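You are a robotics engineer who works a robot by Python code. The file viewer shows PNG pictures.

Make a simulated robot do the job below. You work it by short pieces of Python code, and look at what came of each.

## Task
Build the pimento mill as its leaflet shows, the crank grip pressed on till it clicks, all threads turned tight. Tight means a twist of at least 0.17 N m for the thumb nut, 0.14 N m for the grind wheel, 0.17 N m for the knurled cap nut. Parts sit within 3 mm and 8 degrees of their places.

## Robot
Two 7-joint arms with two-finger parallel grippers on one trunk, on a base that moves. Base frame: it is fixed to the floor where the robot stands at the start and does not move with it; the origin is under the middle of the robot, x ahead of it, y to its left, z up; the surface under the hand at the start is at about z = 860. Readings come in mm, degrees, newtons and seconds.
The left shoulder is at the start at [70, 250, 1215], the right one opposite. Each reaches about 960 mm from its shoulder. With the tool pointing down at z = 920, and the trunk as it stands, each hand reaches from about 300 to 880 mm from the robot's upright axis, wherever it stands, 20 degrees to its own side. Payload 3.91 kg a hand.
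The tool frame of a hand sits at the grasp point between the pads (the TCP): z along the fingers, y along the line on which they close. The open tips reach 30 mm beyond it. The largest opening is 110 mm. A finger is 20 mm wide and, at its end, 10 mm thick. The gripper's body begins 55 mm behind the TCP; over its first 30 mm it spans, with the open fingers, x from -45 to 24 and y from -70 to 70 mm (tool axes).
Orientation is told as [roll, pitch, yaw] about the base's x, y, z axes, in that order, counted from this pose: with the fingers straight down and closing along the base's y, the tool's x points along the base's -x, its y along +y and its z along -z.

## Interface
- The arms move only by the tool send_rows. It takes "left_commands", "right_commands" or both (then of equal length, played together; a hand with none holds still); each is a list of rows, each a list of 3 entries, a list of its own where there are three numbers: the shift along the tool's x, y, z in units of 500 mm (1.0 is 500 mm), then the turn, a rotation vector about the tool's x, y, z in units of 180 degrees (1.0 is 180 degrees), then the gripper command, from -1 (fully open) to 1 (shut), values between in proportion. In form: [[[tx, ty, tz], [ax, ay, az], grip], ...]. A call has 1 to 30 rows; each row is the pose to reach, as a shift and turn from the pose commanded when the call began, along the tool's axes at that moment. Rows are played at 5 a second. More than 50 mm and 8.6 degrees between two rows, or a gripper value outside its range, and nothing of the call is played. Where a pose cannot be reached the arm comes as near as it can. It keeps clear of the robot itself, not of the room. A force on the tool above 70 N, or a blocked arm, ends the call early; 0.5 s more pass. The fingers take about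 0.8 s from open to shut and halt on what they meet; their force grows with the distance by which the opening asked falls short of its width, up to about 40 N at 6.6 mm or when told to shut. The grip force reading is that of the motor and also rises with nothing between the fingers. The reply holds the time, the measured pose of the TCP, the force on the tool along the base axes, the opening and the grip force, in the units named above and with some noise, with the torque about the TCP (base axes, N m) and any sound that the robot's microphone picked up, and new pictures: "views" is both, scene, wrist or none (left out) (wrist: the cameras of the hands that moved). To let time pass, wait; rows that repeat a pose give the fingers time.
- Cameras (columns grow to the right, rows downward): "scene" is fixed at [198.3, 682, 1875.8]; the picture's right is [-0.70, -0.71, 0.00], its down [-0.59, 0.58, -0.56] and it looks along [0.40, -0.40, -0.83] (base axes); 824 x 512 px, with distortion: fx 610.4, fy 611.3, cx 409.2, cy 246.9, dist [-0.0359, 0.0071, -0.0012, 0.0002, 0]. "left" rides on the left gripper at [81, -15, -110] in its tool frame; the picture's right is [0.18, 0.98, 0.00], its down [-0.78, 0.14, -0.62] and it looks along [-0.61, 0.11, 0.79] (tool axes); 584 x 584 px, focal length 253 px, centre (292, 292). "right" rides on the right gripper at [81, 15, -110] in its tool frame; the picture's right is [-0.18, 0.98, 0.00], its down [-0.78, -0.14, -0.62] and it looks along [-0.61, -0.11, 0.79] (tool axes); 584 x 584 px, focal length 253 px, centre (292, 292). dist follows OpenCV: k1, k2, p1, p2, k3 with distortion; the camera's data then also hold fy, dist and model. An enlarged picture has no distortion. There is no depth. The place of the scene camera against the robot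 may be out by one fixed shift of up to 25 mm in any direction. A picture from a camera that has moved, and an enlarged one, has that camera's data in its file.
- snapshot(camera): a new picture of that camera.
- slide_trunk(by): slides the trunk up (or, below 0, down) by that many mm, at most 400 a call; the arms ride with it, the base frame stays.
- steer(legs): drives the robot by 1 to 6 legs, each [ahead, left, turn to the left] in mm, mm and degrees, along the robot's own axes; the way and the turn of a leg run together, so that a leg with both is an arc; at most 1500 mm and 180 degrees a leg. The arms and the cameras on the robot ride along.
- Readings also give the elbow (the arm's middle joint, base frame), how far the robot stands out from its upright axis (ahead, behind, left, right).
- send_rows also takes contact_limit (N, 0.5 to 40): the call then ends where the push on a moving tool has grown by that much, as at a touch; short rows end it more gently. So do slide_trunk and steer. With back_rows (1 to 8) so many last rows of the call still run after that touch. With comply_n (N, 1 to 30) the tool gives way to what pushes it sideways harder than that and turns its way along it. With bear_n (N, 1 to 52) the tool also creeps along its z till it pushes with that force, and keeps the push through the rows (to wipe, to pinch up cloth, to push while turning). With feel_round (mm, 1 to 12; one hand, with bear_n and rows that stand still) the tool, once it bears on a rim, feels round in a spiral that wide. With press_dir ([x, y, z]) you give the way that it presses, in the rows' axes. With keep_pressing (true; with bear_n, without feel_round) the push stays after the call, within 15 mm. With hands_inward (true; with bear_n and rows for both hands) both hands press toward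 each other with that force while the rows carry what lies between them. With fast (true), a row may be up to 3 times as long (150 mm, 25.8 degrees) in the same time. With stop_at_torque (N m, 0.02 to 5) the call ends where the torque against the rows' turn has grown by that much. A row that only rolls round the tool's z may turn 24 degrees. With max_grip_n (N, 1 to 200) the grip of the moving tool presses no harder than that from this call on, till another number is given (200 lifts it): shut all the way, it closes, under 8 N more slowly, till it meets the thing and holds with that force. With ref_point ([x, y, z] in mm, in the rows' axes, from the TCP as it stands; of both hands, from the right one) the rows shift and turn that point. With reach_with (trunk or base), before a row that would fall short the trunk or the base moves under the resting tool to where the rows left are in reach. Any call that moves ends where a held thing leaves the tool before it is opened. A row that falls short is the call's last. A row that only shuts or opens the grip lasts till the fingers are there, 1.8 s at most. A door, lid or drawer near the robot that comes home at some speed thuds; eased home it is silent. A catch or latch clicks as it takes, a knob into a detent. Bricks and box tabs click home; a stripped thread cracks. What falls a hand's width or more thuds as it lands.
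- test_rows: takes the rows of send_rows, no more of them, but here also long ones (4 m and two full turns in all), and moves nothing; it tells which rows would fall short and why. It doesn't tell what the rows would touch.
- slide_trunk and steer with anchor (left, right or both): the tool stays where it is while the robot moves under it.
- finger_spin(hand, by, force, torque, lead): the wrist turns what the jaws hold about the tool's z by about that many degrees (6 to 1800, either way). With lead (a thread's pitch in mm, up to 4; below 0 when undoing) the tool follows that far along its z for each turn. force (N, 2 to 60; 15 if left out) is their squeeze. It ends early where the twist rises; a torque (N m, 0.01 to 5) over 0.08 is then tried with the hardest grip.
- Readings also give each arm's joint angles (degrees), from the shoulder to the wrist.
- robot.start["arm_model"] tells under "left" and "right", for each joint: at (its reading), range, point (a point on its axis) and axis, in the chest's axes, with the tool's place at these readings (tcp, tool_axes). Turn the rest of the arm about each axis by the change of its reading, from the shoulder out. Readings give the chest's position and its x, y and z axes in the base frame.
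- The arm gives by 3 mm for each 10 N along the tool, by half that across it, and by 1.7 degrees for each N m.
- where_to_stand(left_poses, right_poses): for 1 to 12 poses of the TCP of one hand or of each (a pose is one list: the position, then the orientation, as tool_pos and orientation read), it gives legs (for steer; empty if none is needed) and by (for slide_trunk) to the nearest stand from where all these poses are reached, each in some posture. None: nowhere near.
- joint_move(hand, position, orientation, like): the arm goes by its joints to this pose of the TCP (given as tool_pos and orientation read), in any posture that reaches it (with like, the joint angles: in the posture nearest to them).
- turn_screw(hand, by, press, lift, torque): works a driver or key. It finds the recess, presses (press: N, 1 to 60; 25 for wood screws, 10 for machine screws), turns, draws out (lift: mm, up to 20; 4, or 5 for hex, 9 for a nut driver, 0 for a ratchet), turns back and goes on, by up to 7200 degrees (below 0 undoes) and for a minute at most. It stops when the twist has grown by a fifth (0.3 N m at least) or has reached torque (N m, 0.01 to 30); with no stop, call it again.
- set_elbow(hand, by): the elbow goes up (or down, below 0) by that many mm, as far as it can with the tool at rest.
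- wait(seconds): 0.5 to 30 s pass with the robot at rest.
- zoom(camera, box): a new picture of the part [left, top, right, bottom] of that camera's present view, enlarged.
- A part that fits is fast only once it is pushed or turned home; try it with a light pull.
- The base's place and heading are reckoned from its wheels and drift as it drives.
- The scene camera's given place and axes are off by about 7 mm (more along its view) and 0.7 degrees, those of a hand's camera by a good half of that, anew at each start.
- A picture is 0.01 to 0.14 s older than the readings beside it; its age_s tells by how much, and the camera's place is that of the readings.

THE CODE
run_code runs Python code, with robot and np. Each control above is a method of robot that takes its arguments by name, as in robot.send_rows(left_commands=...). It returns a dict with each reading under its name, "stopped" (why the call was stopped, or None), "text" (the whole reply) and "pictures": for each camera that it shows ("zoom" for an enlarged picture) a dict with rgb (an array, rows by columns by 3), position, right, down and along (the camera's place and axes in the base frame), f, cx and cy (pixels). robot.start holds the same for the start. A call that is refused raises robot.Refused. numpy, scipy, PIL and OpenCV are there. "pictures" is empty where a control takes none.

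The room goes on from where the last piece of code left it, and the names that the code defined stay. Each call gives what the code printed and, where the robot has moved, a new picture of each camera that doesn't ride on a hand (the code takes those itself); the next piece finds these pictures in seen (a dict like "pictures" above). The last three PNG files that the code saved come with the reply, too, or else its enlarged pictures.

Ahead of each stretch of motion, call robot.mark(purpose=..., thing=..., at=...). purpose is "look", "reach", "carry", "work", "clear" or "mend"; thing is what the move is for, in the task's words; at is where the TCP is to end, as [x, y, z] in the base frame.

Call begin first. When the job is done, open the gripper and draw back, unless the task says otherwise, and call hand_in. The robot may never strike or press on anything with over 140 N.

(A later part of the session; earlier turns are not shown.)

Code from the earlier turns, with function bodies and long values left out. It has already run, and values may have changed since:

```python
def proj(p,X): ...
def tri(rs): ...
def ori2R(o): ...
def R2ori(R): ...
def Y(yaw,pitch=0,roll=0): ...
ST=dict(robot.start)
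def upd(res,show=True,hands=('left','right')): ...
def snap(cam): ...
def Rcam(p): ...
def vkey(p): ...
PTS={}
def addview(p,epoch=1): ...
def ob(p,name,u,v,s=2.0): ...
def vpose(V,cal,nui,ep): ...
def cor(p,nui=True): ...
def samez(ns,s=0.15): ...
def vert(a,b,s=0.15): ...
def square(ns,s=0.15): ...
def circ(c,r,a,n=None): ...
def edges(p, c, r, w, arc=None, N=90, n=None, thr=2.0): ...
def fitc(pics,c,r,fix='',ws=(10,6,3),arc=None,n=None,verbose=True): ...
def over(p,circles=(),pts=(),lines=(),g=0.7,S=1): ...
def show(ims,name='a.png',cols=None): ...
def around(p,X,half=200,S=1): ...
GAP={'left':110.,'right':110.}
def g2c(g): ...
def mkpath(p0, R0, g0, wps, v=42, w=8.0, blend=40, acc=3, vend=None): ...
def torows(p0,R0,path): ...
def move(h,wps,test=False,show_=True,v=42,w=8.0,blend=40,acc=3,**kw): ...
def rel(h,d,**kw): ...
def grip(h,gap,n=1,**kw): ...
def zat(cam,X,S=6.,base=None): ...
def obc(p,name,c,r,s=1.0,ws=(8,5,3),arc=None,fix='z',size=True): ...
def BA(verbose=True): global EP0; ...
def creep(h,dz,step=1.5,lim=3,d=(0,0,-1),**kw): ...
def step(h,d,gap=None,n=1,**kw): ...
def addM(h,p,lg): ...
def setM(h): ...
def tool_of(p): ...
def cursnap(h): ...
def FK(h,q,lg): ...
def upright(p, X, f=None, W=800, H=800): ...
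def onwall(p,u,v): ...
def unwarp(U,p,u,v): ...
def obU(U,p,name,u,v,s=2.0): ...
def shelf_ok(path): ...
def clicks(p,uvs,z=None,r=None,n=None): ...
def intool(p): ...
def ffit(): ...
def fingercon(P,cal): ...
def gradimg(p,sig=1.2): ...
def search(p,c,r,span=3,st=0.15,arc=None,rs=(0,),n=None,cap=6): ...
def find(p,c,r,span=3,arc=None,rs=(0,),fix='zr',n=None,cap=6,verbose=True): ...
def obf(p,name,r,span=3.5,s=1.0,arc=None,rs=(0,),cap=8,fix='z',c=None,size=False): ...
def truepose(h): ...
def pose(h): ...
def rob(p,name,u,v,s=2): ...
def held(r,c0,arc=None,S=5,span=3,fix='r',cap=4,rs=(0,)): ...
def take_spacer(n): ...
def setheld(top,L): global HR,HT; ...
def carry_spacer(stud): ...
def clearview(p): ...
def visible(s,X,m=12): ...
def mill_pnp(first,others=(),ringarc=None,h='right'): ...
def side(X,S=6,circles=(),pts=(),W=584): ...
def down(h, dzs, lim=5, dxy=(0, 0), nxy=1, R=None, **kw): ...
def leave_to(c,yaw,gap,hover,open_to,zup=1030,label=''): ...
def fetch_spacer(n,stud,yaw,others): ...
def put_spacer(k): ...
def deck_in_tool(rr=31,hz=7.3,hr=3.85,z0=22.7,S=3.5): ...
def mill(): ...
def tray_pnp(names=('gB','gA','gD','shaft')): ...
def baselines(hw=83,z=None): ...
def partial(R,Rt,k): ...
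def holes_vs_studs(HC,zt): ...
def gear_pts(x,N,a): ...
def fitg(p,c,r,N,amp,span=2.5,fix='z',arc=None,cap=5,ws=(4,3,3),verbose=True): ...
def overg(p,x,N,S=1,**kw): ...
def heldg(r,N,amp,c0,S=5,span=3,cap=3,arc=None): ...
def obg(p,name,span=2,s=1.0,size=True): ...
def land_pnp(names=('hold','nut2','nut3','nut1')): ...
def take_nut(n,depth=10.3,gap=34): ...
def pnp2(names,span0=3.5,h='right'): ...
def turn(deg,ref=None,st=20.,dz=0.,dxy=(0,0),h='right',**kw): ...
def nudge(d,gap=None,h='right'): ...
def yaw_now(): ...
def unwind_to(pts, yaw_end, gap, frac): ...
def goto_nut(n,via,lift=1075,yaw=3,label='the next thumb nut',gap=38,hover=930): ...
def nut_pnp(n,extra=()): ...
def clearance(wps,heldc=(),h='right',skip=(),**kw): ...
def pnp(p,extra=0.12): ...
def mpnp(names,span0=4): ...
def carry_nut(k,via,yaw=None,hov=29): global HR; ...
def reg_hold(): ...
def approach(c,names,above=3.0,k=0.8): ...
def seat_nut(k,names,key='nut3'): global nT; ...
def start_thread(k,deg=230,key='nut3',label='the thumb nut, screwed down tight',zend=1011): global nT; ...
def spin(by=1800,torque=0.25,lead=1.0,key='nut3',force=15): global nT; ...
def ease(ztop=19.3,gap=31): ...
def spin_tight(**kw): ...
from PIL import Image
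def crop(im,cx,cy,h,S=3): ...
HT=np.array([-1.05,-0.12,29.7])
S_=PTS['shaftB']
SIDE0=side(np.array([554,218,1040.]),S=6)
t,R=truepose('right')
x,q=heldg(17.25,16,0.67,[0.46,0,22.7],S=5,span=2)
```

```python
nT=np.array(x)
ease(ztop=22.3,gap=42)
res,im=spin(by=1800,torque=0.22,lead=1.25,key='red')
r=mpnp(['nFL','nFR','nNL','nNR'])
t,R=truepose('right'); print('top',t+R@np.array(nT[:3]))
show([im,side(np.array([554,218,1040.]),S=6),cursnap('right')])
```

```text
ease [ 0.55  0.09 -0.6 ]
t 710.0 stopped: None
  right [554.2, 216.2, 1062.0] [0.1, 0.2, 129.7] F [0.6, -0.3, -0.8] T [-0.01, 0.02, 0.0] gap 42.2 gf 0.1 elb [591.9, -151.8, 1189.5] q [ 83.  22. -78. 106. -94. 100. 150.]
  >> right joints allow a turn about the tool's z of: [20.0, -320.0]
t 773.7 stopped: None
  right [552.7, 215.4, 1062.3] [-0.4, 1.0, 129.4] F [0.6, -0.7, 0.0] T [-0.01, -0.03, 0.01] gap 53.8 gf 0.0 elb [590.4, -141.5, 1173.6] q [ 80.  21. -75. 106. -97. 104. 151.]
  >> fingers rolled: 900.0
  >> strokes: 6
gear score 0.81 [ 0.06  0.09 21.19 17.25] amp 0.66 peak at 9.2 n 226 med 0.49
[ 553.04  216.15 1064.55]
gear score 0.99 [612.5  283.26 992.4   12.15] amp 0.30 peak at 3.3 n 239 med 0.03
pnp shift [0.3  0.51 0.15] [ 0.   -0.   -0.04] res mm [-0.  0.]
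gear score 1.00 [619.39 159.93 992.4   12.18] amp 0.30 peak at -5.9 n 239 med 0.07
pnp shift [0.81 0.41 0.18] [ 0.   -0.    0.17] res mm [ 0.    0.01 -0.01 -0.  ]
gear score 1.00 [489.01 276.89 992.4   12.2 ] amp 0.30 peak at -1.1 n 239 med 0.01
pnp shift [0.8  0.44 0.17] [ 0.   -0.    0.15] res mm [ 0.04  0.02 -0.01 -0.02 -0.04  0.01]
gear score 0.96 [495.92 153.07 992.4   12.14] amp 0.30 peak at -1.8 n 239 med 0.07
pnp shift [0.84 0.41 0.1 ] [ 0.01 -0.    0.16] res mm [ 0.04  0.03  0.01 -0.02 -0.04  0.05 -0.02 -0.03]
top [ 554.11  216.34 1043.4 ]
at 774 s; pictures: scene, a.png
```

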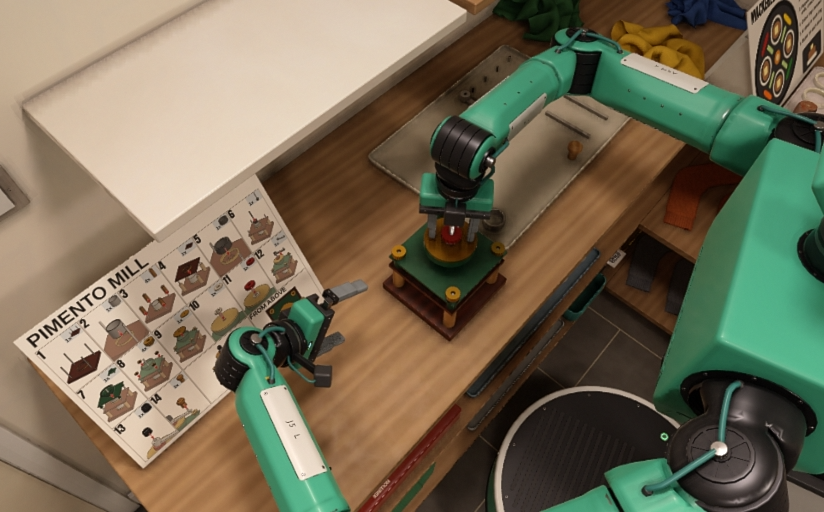

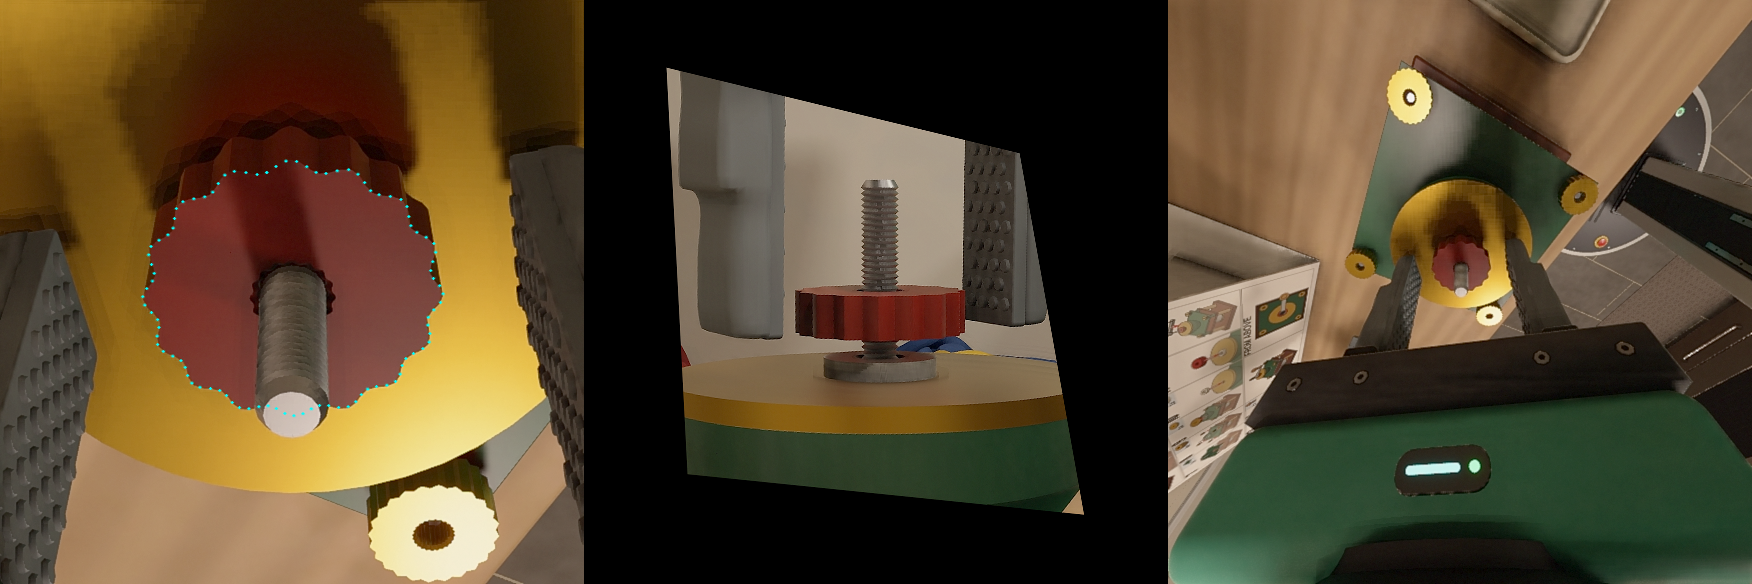

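```python
print(res['text'])
ZL1=zat('left',np.array([554,218,1047.]),S=6)
ZR1=zat('right',np.array([554,217,1065.7]),S=6)
SD1=side(np.array([554,218,1047.]),S=6)
show([crop(SD1,292,292,116,5),crop(ZR1,292,270,116,5)])
```

```text
time: 773.7
left_tool_pos: [585.1, 443.3, 993.7]
left_orientation: [-59.9, 0.2, 0.4]
left_ft_force: [0.4, -0.9, 0.5]
left_mean force: [-0.04, -0.15, -0.17]
left_ft_torque: [-0.01, 0.04, 0.03]
left_finger_gap: 109.5
left_grasp_force: 0.0
left_joint angles: [60.2, 45.3, -64.2, 81.9, -51.9, 77.3, -171.9]
left_elbow: [215.8, 682.3, 1096.0]
right_tool_pos: [552.7, 215.4, 1062.3]
right_orientation: [-0.4, 1.0, 129.4]
right_ft_force: [0.6, -0.7, 0.0]
right_mean force: [0.18, 0.2, -0.24]
right_ft_torque: [-0.01, -0.03, 0.01]
right_finger_gap: 53.8
right_grasp_force: 0.0
right_joint angles: [79.9, 21.0, -75.2, 106.4, -97.1, 103.8, 150.9]
right_elbow: [590.4, -141.5, 1173.6]
trunk travel left (down, up): [-669.0, 271.0]
robot x, y, heading: [56.1, 89.3, 17.0]
stands out: [715.0, 290.0, 606.0, 445.0]
chest position: [59.6, 88.9, 1233.4]
chest axes: [[0.9564, 0.292, -0.0043], [-0.292, 0.9564, -0.0009], [0.0038, 0.0021, 1.0]]
fingers rolled: 900.0
strokes: 6
at 774 s; pictures: none, as the robot has not moved
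```

View a.png

```text
The path a.png is not an absolute path, it should start with `/`. Maybe you meant /a.png?
```

```python
A=crop(SD1,292,292,116,5); B=crop(ZR1,292,270,116,5)
Image.fromarray(np.hstack([A,B])).save('b.png')
print(A.shape,B.shape)
```

```text
(1160, 1160, 3) (1160, 1160, 3)
at 774 s; pictures: none, as the robot has not moved
```

```python
A=crop(SD1,292,292,108,4); B=crop(ZR1,292,270,108,4)
show([A,B])
```

```text
at 774 s; pictures: a.png
```

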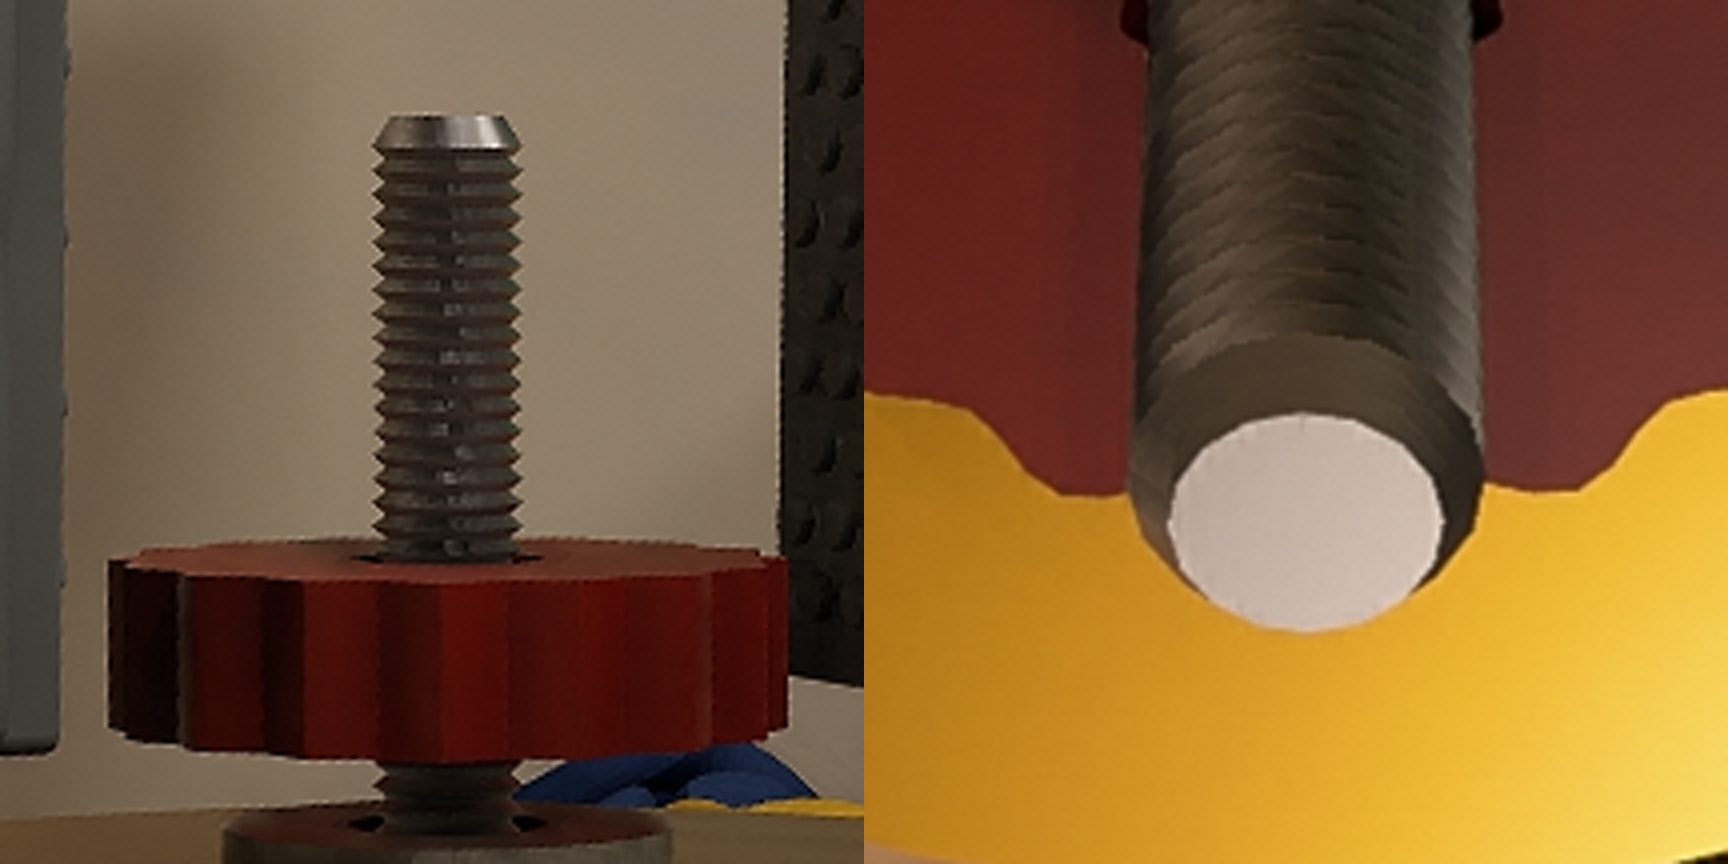

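```python
from scipy.spatial.transform import Rotation as Rot
def rows_of(path,h='right'):
    p0,R0=pose(h); rows=[]; prev=np.zeros(3)
    for P,Rr,g in path:
        v=Rot.from_matrix(R0.T@Rr).as_rotvec(); a=np.linalg.norm(v)
        if a>1e-9:
            c=[v*(1+2*np.pi*k/a) for k in (-1,0,1)]
            v=min(c,key=lambda u:np.linalg.norm(u-prev))
        prev=v
        rows.append([[float(u) for u in R0.T@(P-p0)/500],[float(u) for u in v/np.pi],float(g2c(g))])
    return rows
def yawof(R): return R2ori(R)[2]
def windback(P,deg,gap,gap_end=None,st=23.0):
    p0,R0=pose('right'); y0=yawof(R0); n=int(np.ceil(abs(deg)/st))
    path=[(P,Y(y0,0,0),gap)]+[(P,Y(y0+deg*(i+1)/n,0,0),gap) for i in range(n)]
    if gap_end is not None: path+=[(P,Y(y0+deg,0,0),gap_end)]
    res=robot.send_rows(right_commands=rows_of(path)); GAP['right']=path[-1][2]
    upd(res,hands=('right',)); return res
def protr(showit=False):
    im=side(np.array([554,218,1047.]),S=6); a=(im['rgb'] if isinstance(im,dict) else im).astype(float)
    red=(a[...,0]>1.9*a[...,1])&(a[...,0]>25)&(a[...,0]>1.9*a[...,2])
    return im,red
print(GAP, g2c(110), g2c(0))
t,R=truepose('right'); print(t,R2ori(R),pose('right')[0])
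P=np.array([554.3,217.4,1042.9+22.3])
res=windback(P,292.5,44)
r=mpnp(['nFL','nFR','nNL','nNR'])
t,R=truepose('right')
x,q=heldg(17.25,16,0.67,[0,0,22.3],S=5,span=3)
print(t,R2ori(R),'top',t+R@x[:3])
show([overg(q,x,16),side(np.array([554,218,1047.]),S=6)])
```

```text
{'left': 110.0, 'right': 53.8} -1.0 1.0
[ 553.81  216.66 1064.59] [ -0.32   1.   129.48] [ 553.81  216.66 1064.59]
t 776.9 stopped: None
  right [552.2, 217.2, 1063.3] [0.1, -0.2, 61.9] F [0.1, -0.7, 0.1] T [0.02, -0.02, -0.01] gap 43.9 gf 0.2 elb [593.6, -150.2, 1212.1] q [  86.   22.  -82.  106.  -92.   96. -142.]
  >> right joints allow a turn about the tool's z of: [310.0, -30.0]
gear score 0.99 [611.42 282.95 992.4   12.16] amp 0.28 peak at 3.7 n 239 med 0.07
pnp shift [1.04 0.73 0.4 ] [ 0.01 -0.01 -0.07] res mm [-0.    0.01]
gear score 0.99 [620.17 159.77 992.4   12.16] amp 0.30 peak at -5.5 n 239 med 0.03
pnp shift [0.9  1.14 0.16] [ 0.01 -0.   -0.2 ] res mm [-0.01  0.02  0.01 -0.  ]
gear score 1.00 [488.96 276.86 992.4   12.15] amp 0.30 peak at -1.1 n 239 med 0.02
pnp shift [0.91 1.26 0.13] [ 0.   -0.   -0.24] res mm [ 0.05 -0.02 -0.02 -0.01 -0.02  0.03]
gear score 1.00 [495.94 153.05 992.4   12.17] amp 0.30 peak at -1.8 n 239 med 0.08
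pnp shift [0.99 1.23 0.09] [ 0.01  0.   -0.22] res mm [ 0.05 -0.02 -0.02 -0.04  0.02  0.03 -0.02  0.02]
gear score 0.79 [ 0.89 -0.74 22.83 17.25] amp 0.65 peak at 8.8 n 224 med 0.48
[ 553.74  217.68 1065.65] [ 0.3  -0.16 61.78] top [ 553.89  216.66 1042.82]
at 777 s; pictures: scene, a.png
```

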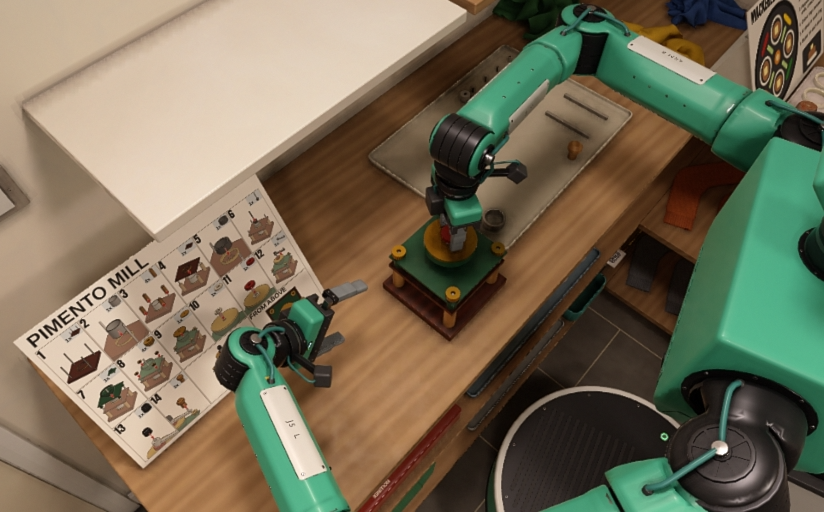

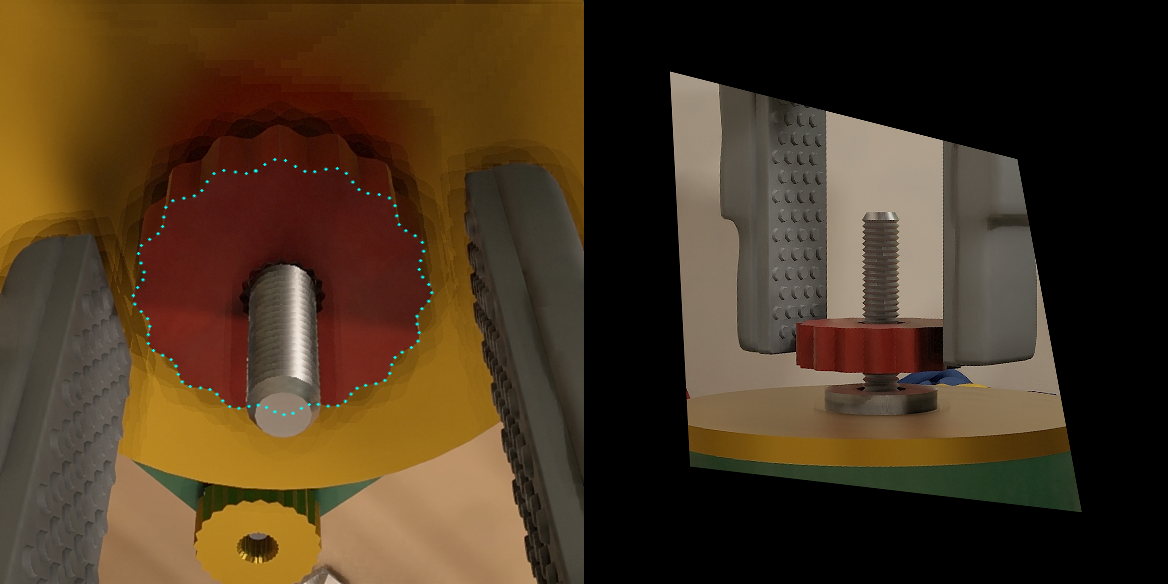

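```python
from scipy.ndimage import map_coordinates
def tipphase(c0=None,z=None):
    t,R=truepose('right')
    c=R.T@(PTS['shaftB']-t) if c0 is None else np.array(c0,float)
    xx,qq=held(3.0,c,S=6,span=2.5,fix='z')
    g=qq['rgb'].astype(float).mean(2)
    th=np.linspace(0,2*np.pi,256,endpoint=False); rr=np.linspace(2.6,3.4,41); out=[]
    for a in th:
        X=np.c_[xx[0]+rr*np.cos(a),xx[1]+rr*np.sin(a),np.full(41,xx[2])]
        uv=proj(qq,X); v=map_coordinates(g,[uv[:,1],uv[:,0]],order=3,mode='nearest') if False else map_coordinates(g,[uv[:,1],uv[:,0]],order=1,mode='nearest')
        d=np.abs(np.gradient(v))**2; out.append((d*rr).sum()/d.sum())
    F=np.fft.rfft(np.array(out))/128
    k=10+np.argmax(np.abs(F[10:30]))
    print('tip N',k,'amp %.3f'%abs(F[k]),'peak at %.1f'%np.degrees(-np.angle(F[k])/k),'| N16 amp %.3f peak %.1f'%(abs(F[16]),np.degrees(-np.angle(F[16])/16)))
    return xx,qq
res=nudge([0.3,-0.2,0.4],gap=39)
res=grip('right',27)
x,q=heldg(17.25,16,0.67,[0.4,0,22.4],S=5,span=2)
xx,qq=tipphase()
SDa=side(np.array([554,218,1047.]),S=6)
res=turn(304,ref=[x[0],x[1],27.0],bear_n=14,stop_at_torque=0.2,st=22)
x2,q2=heldg(17.25,16,0.67,[0.4,0,22.4],S=5,span=2)
xx2,qq2=tipphase()
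SDb=side(np.array([554,218,1047.]),S=6)
show([crop(SDa,292,310,146,2),crop(SDb,292,310,146,2),overg(q2,x2,16)])
```

```text
t 777.7 stopped: None
  right [553.7, 217.1, 1062.4] [0.2, -0.1, 61.8] F [0.5, -0.2, -0.7] T [-0.01, -0.03, 0.0] gap 38.9 gf 0.2 elb [593.6, -150.2, 1212.1] q [  86.   22.  -82.  106.  -92.   96. -142.]
  >> right joints allow a turn about the tool's z of: [310.0, -30.0]
t 778.3 stopped: None
  right [553.3, 217.0, 1062.4] [0.2, -0.1, 61.8] F [1.2, 0.2, -0.1] T [0.0, -0.05, 0.02] gap 34.2 gf 29.4 elb [593.6, -150.2, 1212.1] q [  86.   22.  -82.  106.  -92.   96. -142.]
  >> right joints allow a turn about the tool's z of: [310.0, -30.0]
gear score 0.76 [ 0.79  0.03 21.98 17.25] amp 0.64 peak at 8.9 n 227 med 0.51
score 0.99 circle [ 0.35  0.14 -0.81  2.99] n 89 inl 88 med 0.14
tip N 16 amp 0.019 peak at 8.8 | N16 amp 0.019 peak 8.8
t 781.9 stopped: None
  right [552.1, 217.1, 1060.2] [0.0, 0.2, 117.8] F [-0.3, -2.0, 14.6] T [-0.11, 0.03, -0.03] gap 33.7 gf 39.7 elb [589.4, -142.9, 1163.4] q [ 79.  21. -74. 106. -98. 104. 162.]
  >> right joints allow a turn about the tool's z of: [10.0, -330.0]
gear score 0.83 [ 0.72  0.03 21.93 17.25] amp 0.63 peak at 9.2 n 230 med 0.47
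score 1.00 circle [ 0.8   0.01 -2.6   2.97] n 89 inl 89 med 0.13
tip N 16 amp 0.025 peak at -1.6 | N16 amp 0.025 peak -1.6
at 782 s; pictures: scene, a.png
```

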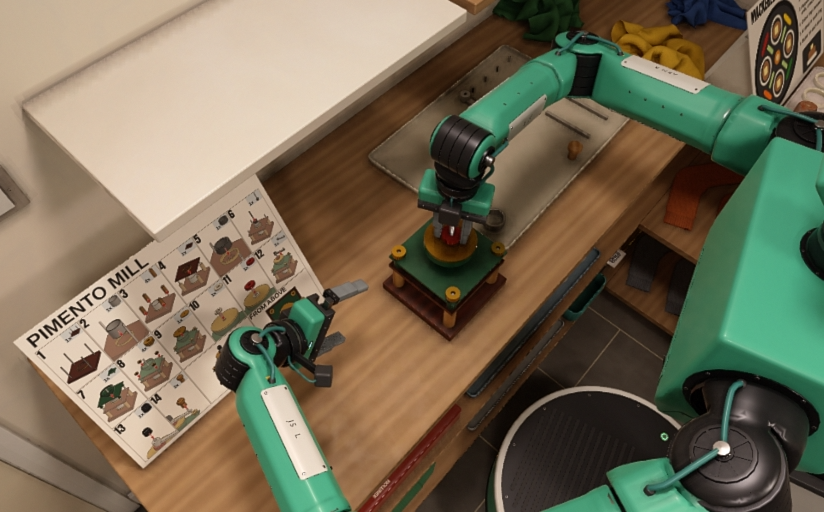

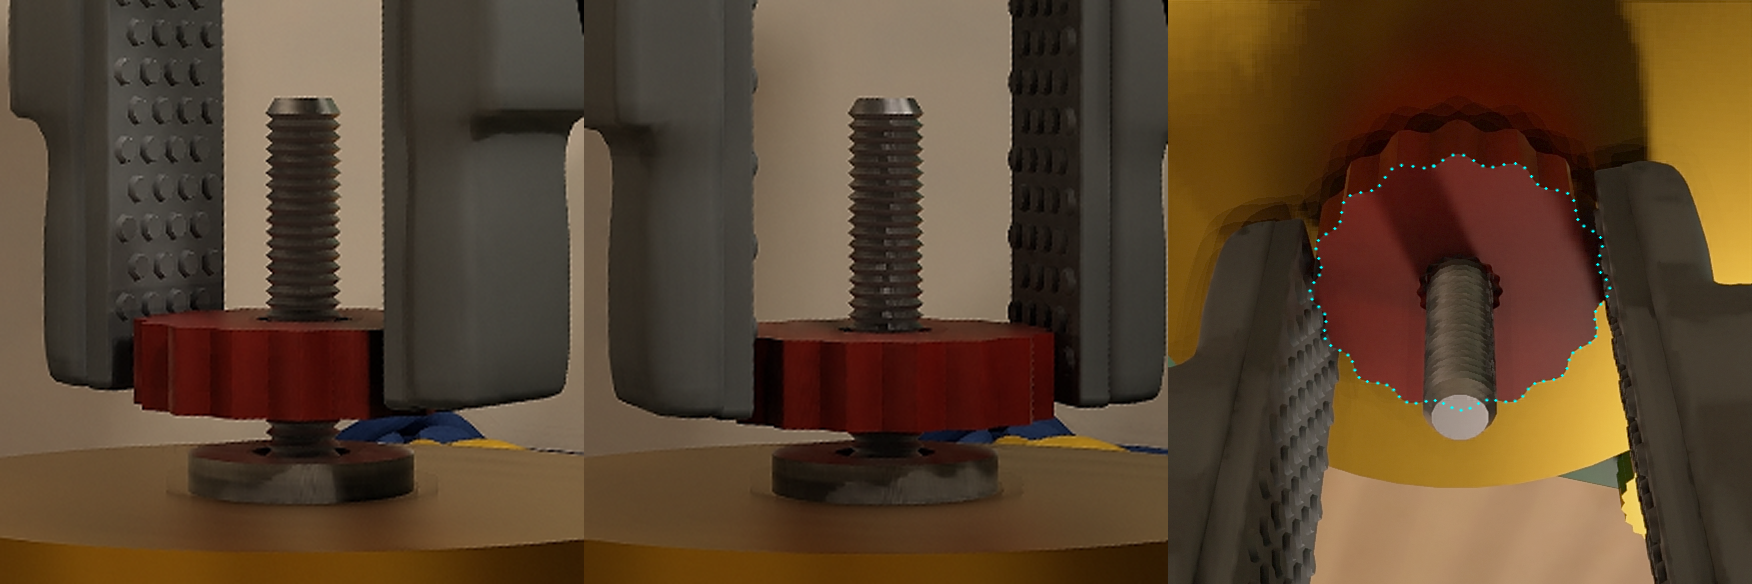

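```python
res=robot.wait(seconds=0.5); upd(res,hands=('right',))
print(res['text'][-900:])
r=mpnp(['nFL','nFR','nNL','nNR'])
t,R=truepose('right'); print(t,R2ori(R),'top',t+R@x2[:3])
```

```text
t 782.4 stopped: None
  right [552.1, 217.1, 1060.2] [0.0, 0.1, 117.8] F [-0.9, -2.3, 14.3] T [-0.12, 0.05, 0.01] gap 33.7 gf 39.2 elb [589.4, -142.9, 1163.4] q [ 79.  21. -74. 106. -98. 104. 162.]
584.6, 443.0, 994.1]
left_orientation: [-59.9, 0.1, 0.4]
left_ft_force: [-0.4, -0.9, -0.1]
left_mean force: [-0.39, 0.12, -0.22]
left_ft_torque: [0.0, 0.0, 0.01]
left_finger_gap: 109.5
left_grasp_force: 0.1
left_joint angles: [60.0, 45.2, -64.2, 81.6, -52.0, 77.3, -172.2]
left_elbow: [217.8, 677.9, 1096.8]
right_tool_pos: [552.1, 217.1, 1060.2]
right_orientation: [0.0, 0.1, 117.8]
right_ft_force: [-0.9, -2.3, 14.3]
right_mean force: [0.06, -2.43, 14.98]
right_ft_torque: [-0.12, 0.05, 0.01]
right_finger_gap: 33.7
right_grasp_force: 39.2
right_joint angles: [78.6, 20.9, -74.3, 106.0, -97.6, 103.9, 161.8]
right_elbow: [589.4, -142.9, 1163.4]
trunk travel left (down, up): [-669.0, 271.0]
robot x, y, heading: [56.1, 89.3, 17.0]
stands out: [714.0, 290.0, 605.0, 445.0]
chest position: [60.1, 87.4, 1235.2]
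chest axes: [[0.9564, 0.2919, -0.003], [-0.2919, 0.9564, -0.0007], [0.0027, 0.0015, 1.0]]
gear score 1.00 [612.59 283.66 992.4   12.12] amp 0.29 peak at 3.4 n 239 med 0.01
pnp shift [0.23 0.19 0.07] [ 0.   -0.   -0.03] res mm [-0.  0.]
gear score 1.00 [619.63 160.39 992.4   12.13] amp 0.30 peak at -5.8 n 239 med 0.04
pnp shift [ 0.35 -0.41  0.68] [ 0.   -0.    0.06] res mm [-0.    0.02 -0.   -0.01]
gear score 0.35 [489.3  277.03 992.4   11.88] amp 0.32 peak at -0.7 n 103 med 0.64
pnp shift [ 0.36 -0.47  0.78] [0.  0.  0.1] res mm [-0.07 -0.02  0.    0.02  0.07  0.  ]
gear score 0.98 [495.91 152.9  992.4   12.15] amp 0.30 peak at -1.7 n 239 med 0.04
pnp shift [ 0.37 -0.43  0.65] [0.01 0.   0.09] res mm [-0.05 -0.01  0.   -0.04  0.17  0.01 -0.07  0.05]
[ 553.34  217.48 1063.73] [ -0.11   0.04 117.98] top [ 553.7   216.84 1041.8 ]
at 782 s; pictures: scene, 1020_zoom.png, 1021_zoom.png, 1022_zoom.png
```

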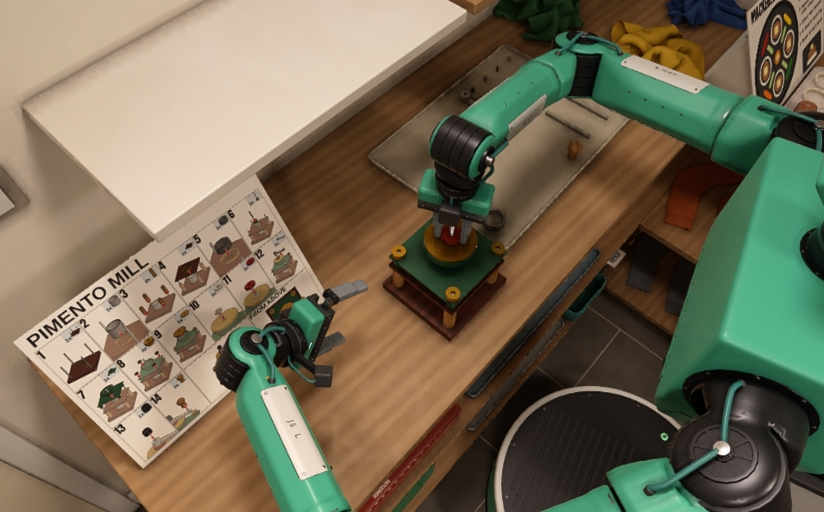

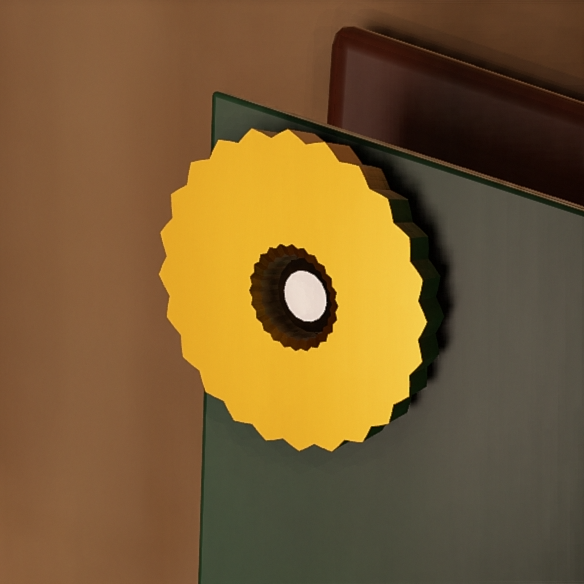

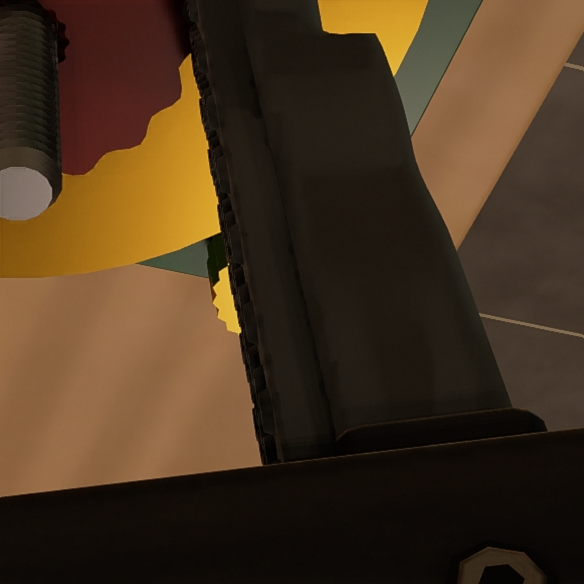

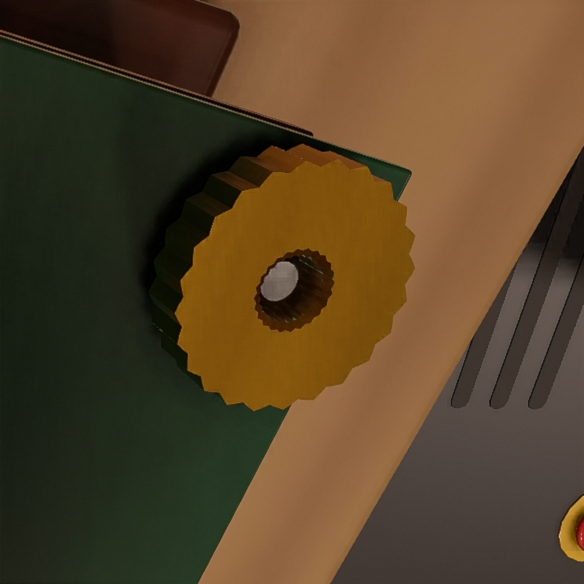

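```python
def rewind(back,gap_hold,gap_open,dz=0.0,dxy=(0,0),st=23.0):
    p0,R0=pose('right'); F=np.array(ST['right_ft_force'])
    P=p0+np.array([dxy[0],dxy[1],0.3*max(F[2],0)+dz]); y0=yawof(R0); n=int(np.ceil(abs(back)/st))
    P0=p0+np.array([0,0,0.3*max(F[2],0)])
    path=[(P0,R0,gap_hold),(P0,R0,gap_open),(P,Y(y0,0,0),gap_open)]+[(P,Y(y0+back*(i+1)/n,0,0),gap_open) for i in range(n)]
    res=robot.send_rows(right_commands=rows_of(path)); GAP['right']=gap_open
    upd(res,hands=('right',)); return res
def wheel_stroke(deg=315,bear=14,tq=0.2,back=315,st=22.5):
    global x,q,x2,q2
    rewind(back,27,42)
    x,q=heldg(17.25,16,0.67,[0.4,0,22.2],S=5,span=3)
    if np.hypot(x[0],x[1])>1.2 or abs(x[2]-22.2)>1.0:
        nudge([0.7*x[0],0.7*x[1],x[2]-22.2],gap=38.5)
    grip('right',27)
    x,q=heldg(17.25,16,0.67,[0.4,0,22.2],S=5,span=2)
    tipphase([x[0],x[1],x[2]-(1065.7-WZ)])
    a=side(np.array([554,218,1047.]),S=6)
    res=turn(deg,ref=[x[0],x[1],27.0],bear_n=bear,stop_at_torque=tq,st=st)
    x2,q2=heldg(17.25,16,0.67,[x[0],x[1],x[2]],S=5,span=2)
    tipphase([x2[0],x2[1],x2[2]-(1065.7-WZ+1)])
    b=side(np.array([554,218,1047.]),S=6)
    return res,[crop(a,292,310,146,2),crop(b,292,310,146,2),overg(q2,x2,16)]
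WZ=1041.8
res,ims=wheel_stroke()
show(ims)
```

```text
t 786.6 stopped: None
  right [552.6, 216.5, 1058.9] [0.5, 0.0, 73.0] F [0.1, -0.4, 0.4] T [0.0, 0.0, 0.03] gap 41.7 gf 0.1 elb [594.4, -152.1, 1215.0] q [  86.   22.  -83.  106.  -92.   96. -153.]
  >> right joints allow a turn about the tool's z of: [320.0, -10.0]
gear score 0.78 [ 0.42 -0.98 19.82 17.25] amp 0.66 peak at 9.2 n 236 med 0.46
t 787.1 stopped: None
  right [552.9, 215.9, 1063.2] [0.5, 0.0, 73.0] F [-1.0, -0.9, 0.5] T [0.0, 0.0, 0.01] gap 38.9 gf 0.1 elb [594.2, -153.6, 1218.6] q [  86.   23.  -83.  106.  -92.   96. -153.]
  >> right joints allow a turn about the tool's z of: [320.0, -10.0]
t 787.9 stopped: None
  right [552.8, 216.2, 1063.0] [0.2, -0.2, 72.9] F [-0.3, 0.9, -0.3] T [0.03, -0.08, -0.02] gap 34.5 gf 39.8 elb [594.2, -153.6, 1218.6] q [  86.   23.  -83.  106.  -92.   96. -153.]
  >> right joints allow a turn about the tool's z of: [320.0, -10.0]
gear score 0.75 [ 0.03  0.02 22.59 17.25] amp 0.65 peak at 9.3 n 235 med 0.48
score 0.93 circle [-0.44  0.13 -1.31  2.99] n 87 inl 85 med 0.15
tip N 16 amp 0.024 peak at -1.7 | N16 amp 0.024 peak -1.7
t 791.5 stopped: None
  right [552.5, 216.2, 1060.7] [0.2, -0.2, 118.0] F [-0.1, -1.4, 13.3] T [-0.16, 0.03, 0.04] gap 34.5 gf 39.5 elb [593.9, -147.0, 1171.5] q [ 79.  21. -75. 106. -97. 103. 162.]
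  >> right joints allow a turn about the tool's z of: [10.0, -330.0]
gear score 0.87 [-0.05  0.01 22.66 17.25] amp 0.64 peak at 9.3 n 237 med 0.44
score 1.00 circle [-0.61  0.02 -2.24  3.  ] n 89 inl 89 med 0.15
tip N 16 amp 0.022 peak at 0.5 | N16 amp 0.022 peak 0.5
at 791 s; pictures: scene, a.png
```

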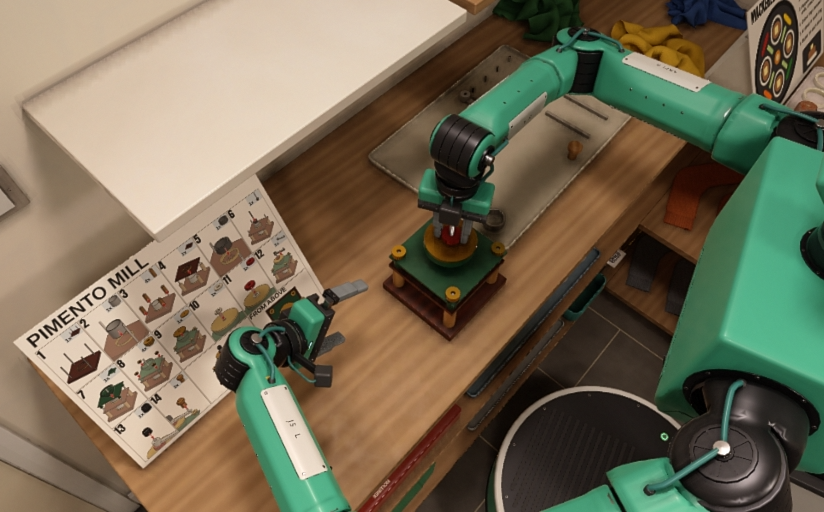

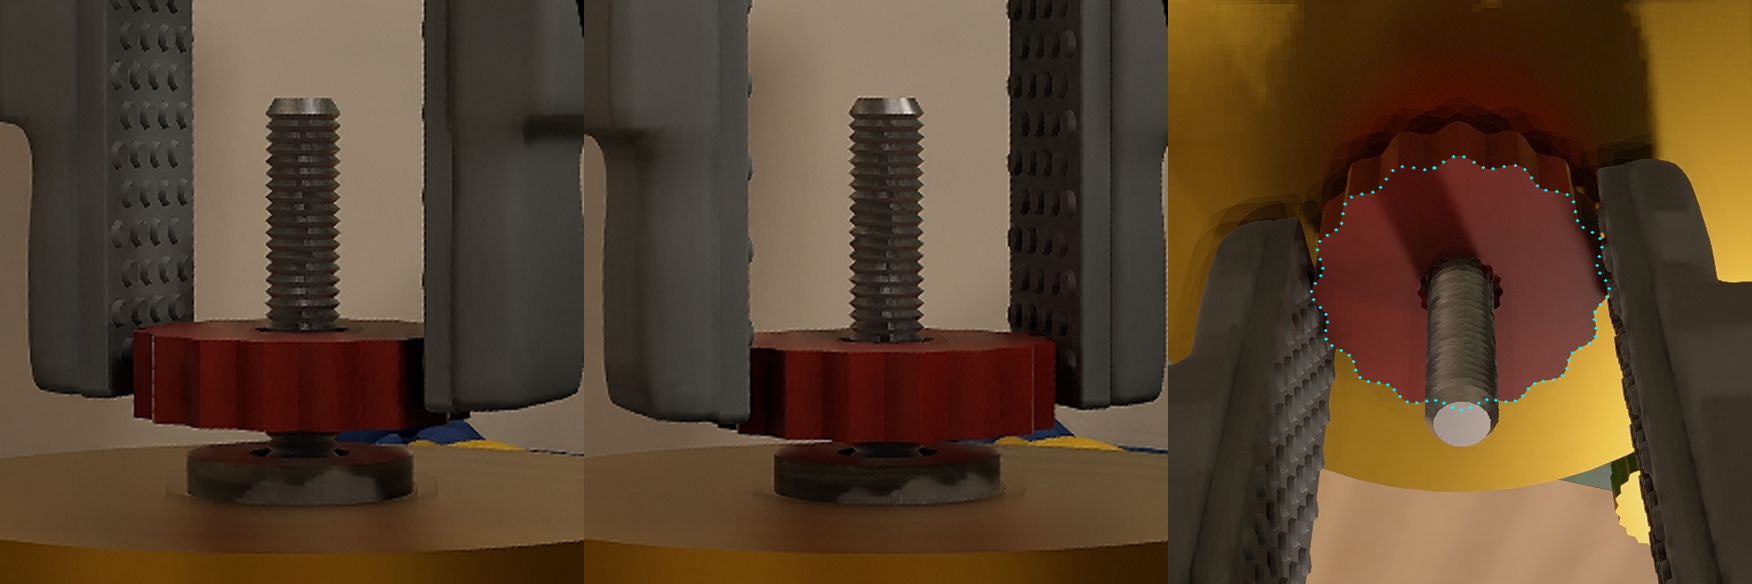

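```python
def rewind(back,gap_hold,gap_open,dz=0.0,dxy=(0,0),st=23.0,kz=0.42):
    p0,R0=pose('right'); F=np.array(ST['right_ft_force'])
    P=p0+np.array([dxy[0],dxy[1],kz*max(F[2],0)+dz]); y0=yawof(R0); n=int(np.ceil(abs(back)/st))
    P0=p0+np.array([0,0,0.33*max(F[2],0)])
    path=[(P0,R0,gap_hold),(P0,R0,gap_open),(P,Y(y0,0,0),gap_open)]+[(P,Y(y0+back*(i+1)/n,0,0),gap_open) for i in range(n)]
    res=robot.send_rows(right_commands=rows_of(path)); GAP['right']=gap_open
    upd(res,hands=('right',)); return res
WZ=1040.7
res,ims=wheel_stroke()
show(ims)
```

```text
t 795.7 stopped: None
  right [552.5, 215.9, 1060.4] [0.0, 0.0, 72.9] F [-0.3, 0.7, -0.3] T [-0.05, -0.02, 0.04] gap 41.8 gf 0.1 elb [592.5, -152.5, 1208.5] q [  86.   22.  -82.  106.  -92.   97. -152.]
  >> right joints allow a turn about the tool's z of: [320.0, -10.0]
gear score 0.78 [-0.54 -0.57 22.75 17.25] amp 0.65 peak at 9.1 n 233 med 0.45
t 796.7 stopped: None
  right [552.2, 215.5, 1060.1] [-0.2, -0.3, 73.0] F [0.4, 0.9, 0.2] T [-0.01, 0.01, -0.03] gap 33.9 gf 39.6 elb [593.8, -150.6, 1211.2] q [  86.   22.  -82.  107.  -92.   97. -152.]
  >> right joints allow a turn about the tool's z of: [320.0, -10.0]
gear score 0.77 [-0.23  0.05 22.29 17.25] amp 0.63 peak at 9.2 n 234 med 0.50
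score 0.91 circle [-0.59  0.22 -2.71  2.98] n 83 inl 80 med 0.14
tip N 16 amp 0.029 peak at 0.5 | N16 amp 0.029 peak 0.5
t 800.3 stopped: None
  right [552.5, 216.0, 1059.4] [0.0, 0.1, 118.1] F [0.2, -0.6, 15.2] T [-0.09, 0.11, 0.06] gap 33.9 gf 39.4 elb [589.9, -145.1, 1162.5] q [ 78.  21. -74. 106. -98. 104. 161.]
  >> right joints allow a turn about the tool's z of: [10.0, -330.0]
gear score 0.86 [-0.31  0.03 22.32 17.25] amp 0.64 peak at 9.3 n 238 med 0.47
score 1.00 circle [-0.74  0.04 -3.68  2.99] n 89 inl 89 med 0.13
tip N 16 amp 0.019 peak at 1.4 | N16 amp 0.019 peak 1.4
at 800 s; pictures: scene, a.png
```

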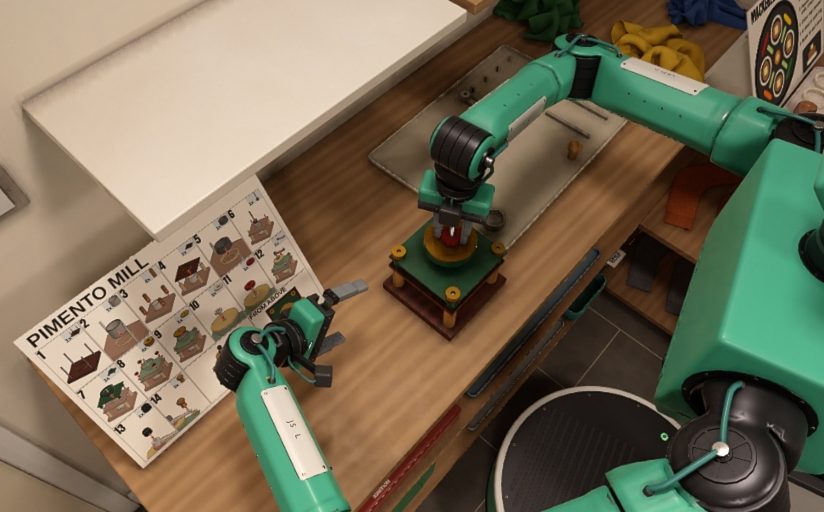

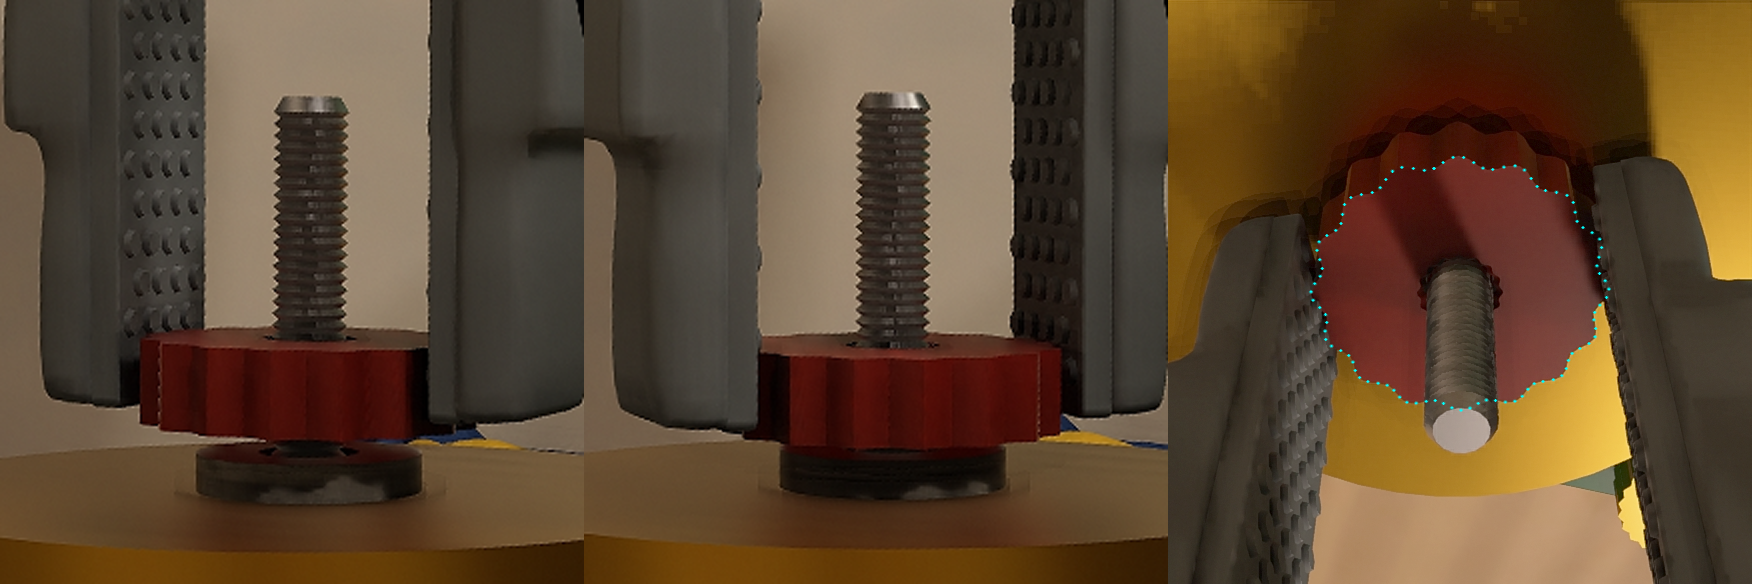

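```python
r=mpnp(['nFL','nFR','nNR'])
t,R=truepose('right'); c=t+R@x2[:3]; print('top',c)
dd=np.array([554.3,217.6])-c[:2]; print(dd)
WZ=c[2]
rewind(315,27,42,dxy=0.7*dd)
x,q=heldg(17.25,16,0.67,[0.4,0,22.2],S=5,span=3)
if np.hypot(x[0],x[1])>1.8 or abs(x[2]-22.2)>1.0:
    nudge([0.5*x[0],0.5*x[1],x[2]-22.2],gap=38.5)
grip('right',27)
x,q=heldg(17.25,16,0.67,[0.4,0,22.2],S=5,span=2)
tipphase([x[0],x[1],x[2]-(1065.7-WZ)])
a=side(np.array([554,218,1047.]),S=6)
res=turn(315,ref=[x[0],x[1],27.0],bear_n=22,stop_at_torque=0.2,st=11)
x2,q2=heldg(17.25,16,0.67,[x[0],x[1],x[2]],S=5,span=2)
tipphase([x2[0],x2[1],x2[2]-(1065.7-WZ+1)])
b=side(np.array([554,218,1047.]),S=6)
show([crop(a,292,310,146,2),crop(b,292,310,146,2),overg(q2,x2,16)])
```

```text
gear score 1.00 [612.06 282.45 992.4   12.09] amp 0.29 peak at 3.2 n 239 med 0.04
pnp shift [0.61 1.13 0.36] [ 0.01 -0.   -0.07] res mm [-0.01  0.01]
gear score 1.00 [619.29 160.44 992.4   12.11] amp 0.31 peak at -5.9 n 239 med 0.07
pnp shift [1.1  0.37 1.06] [ 0.01 -0.01  0.18] res mm [ 0.    0.03 -0.01 -0.01]
gear score 0.97 [496.02 153.   992.4   12.14] amp 0.31 peak at -1.7 n 239 med 0.05
pnp shift [1.09 0.39 1.04] [ 0.01 -0.01  0.17] res mm [ 0.02  0.04 -0.01 -0.03 -0.01  0.01]
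top [ 553.64  216.8  1039.66]
[0.66 0.8 ]
t 804.4 stopped: None
  right [553.6, 217.8, 1059.3] [0.2, 0.0, 73.0] F [0.6, 0.2, 0.4] T [-0.01, 0.03, -0.01] gap 42.0 gf 0.1 elb [593.5, -153.2, 1213.8] q [  86.   22.  -83.  106.  -92.   96. -153.]
  >> right joints allow a turn about the tool's z of: [320.0, -10.0]
gear score 0.78 [ 0.61 -0.13 22.85 17.25] amp 0.65 peak at 9.0 n 239 med 0.47
t 805.1 stopped: None
  right [553.7, 217.7, 1058.8] [0.1, -0.5, 73.0] F [0.1, 1.1, 0.3] T [0.0, -0.02, 0.01] gap 34.8 gf 32.0 elb [594.9, -151.4, 1212.2] q [  86.   23.  -83.  106.  -92.   96. -153.]
  >> right joints allow a turn about the tool's z of: [320.0, -10.0]
gear score 0.75 [ 0.65  0.01 22.29 17.25] amp 0.64 peak at 9.1 n 238 med 0.49
score 0.92 circle [ 0.02 -0.04 -3.75  2.99] n 85 inl 83 med 0.16
tip N 16 amp 0.027 peak at 3.2 | N16 amp 0.027 peak 3.2
t 811.4 stopped: None
  right [551.8, 217.4, 1057.9] [-0.4, 0.0, 117.9] F [0.6, -1.5, 21.7] T [-0.11, 0.12, 0.04] gap 34.7 gf 39.7 elb [589.3, -141.8, 1161.0] q [ 77.  21. -74. 106. -99. 104. 161.]
  >> right joints allow a turn about the tool's z of: [10.0, -330.0]
gear score 0.88 [ 0.72  0.02 21.81 17.25] amp 0.64 peak at 9.1 n 237 med 0.46
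score 1.00 circle [ 0.18 -0.26 -5.24  3.  ] n 89 inl 89 med 0.12
tip N 16 amp 0.019 peak at 4.2 | N16 amp 0.019 peak 4.2
at 811 s; pictures: scene, a.png
```

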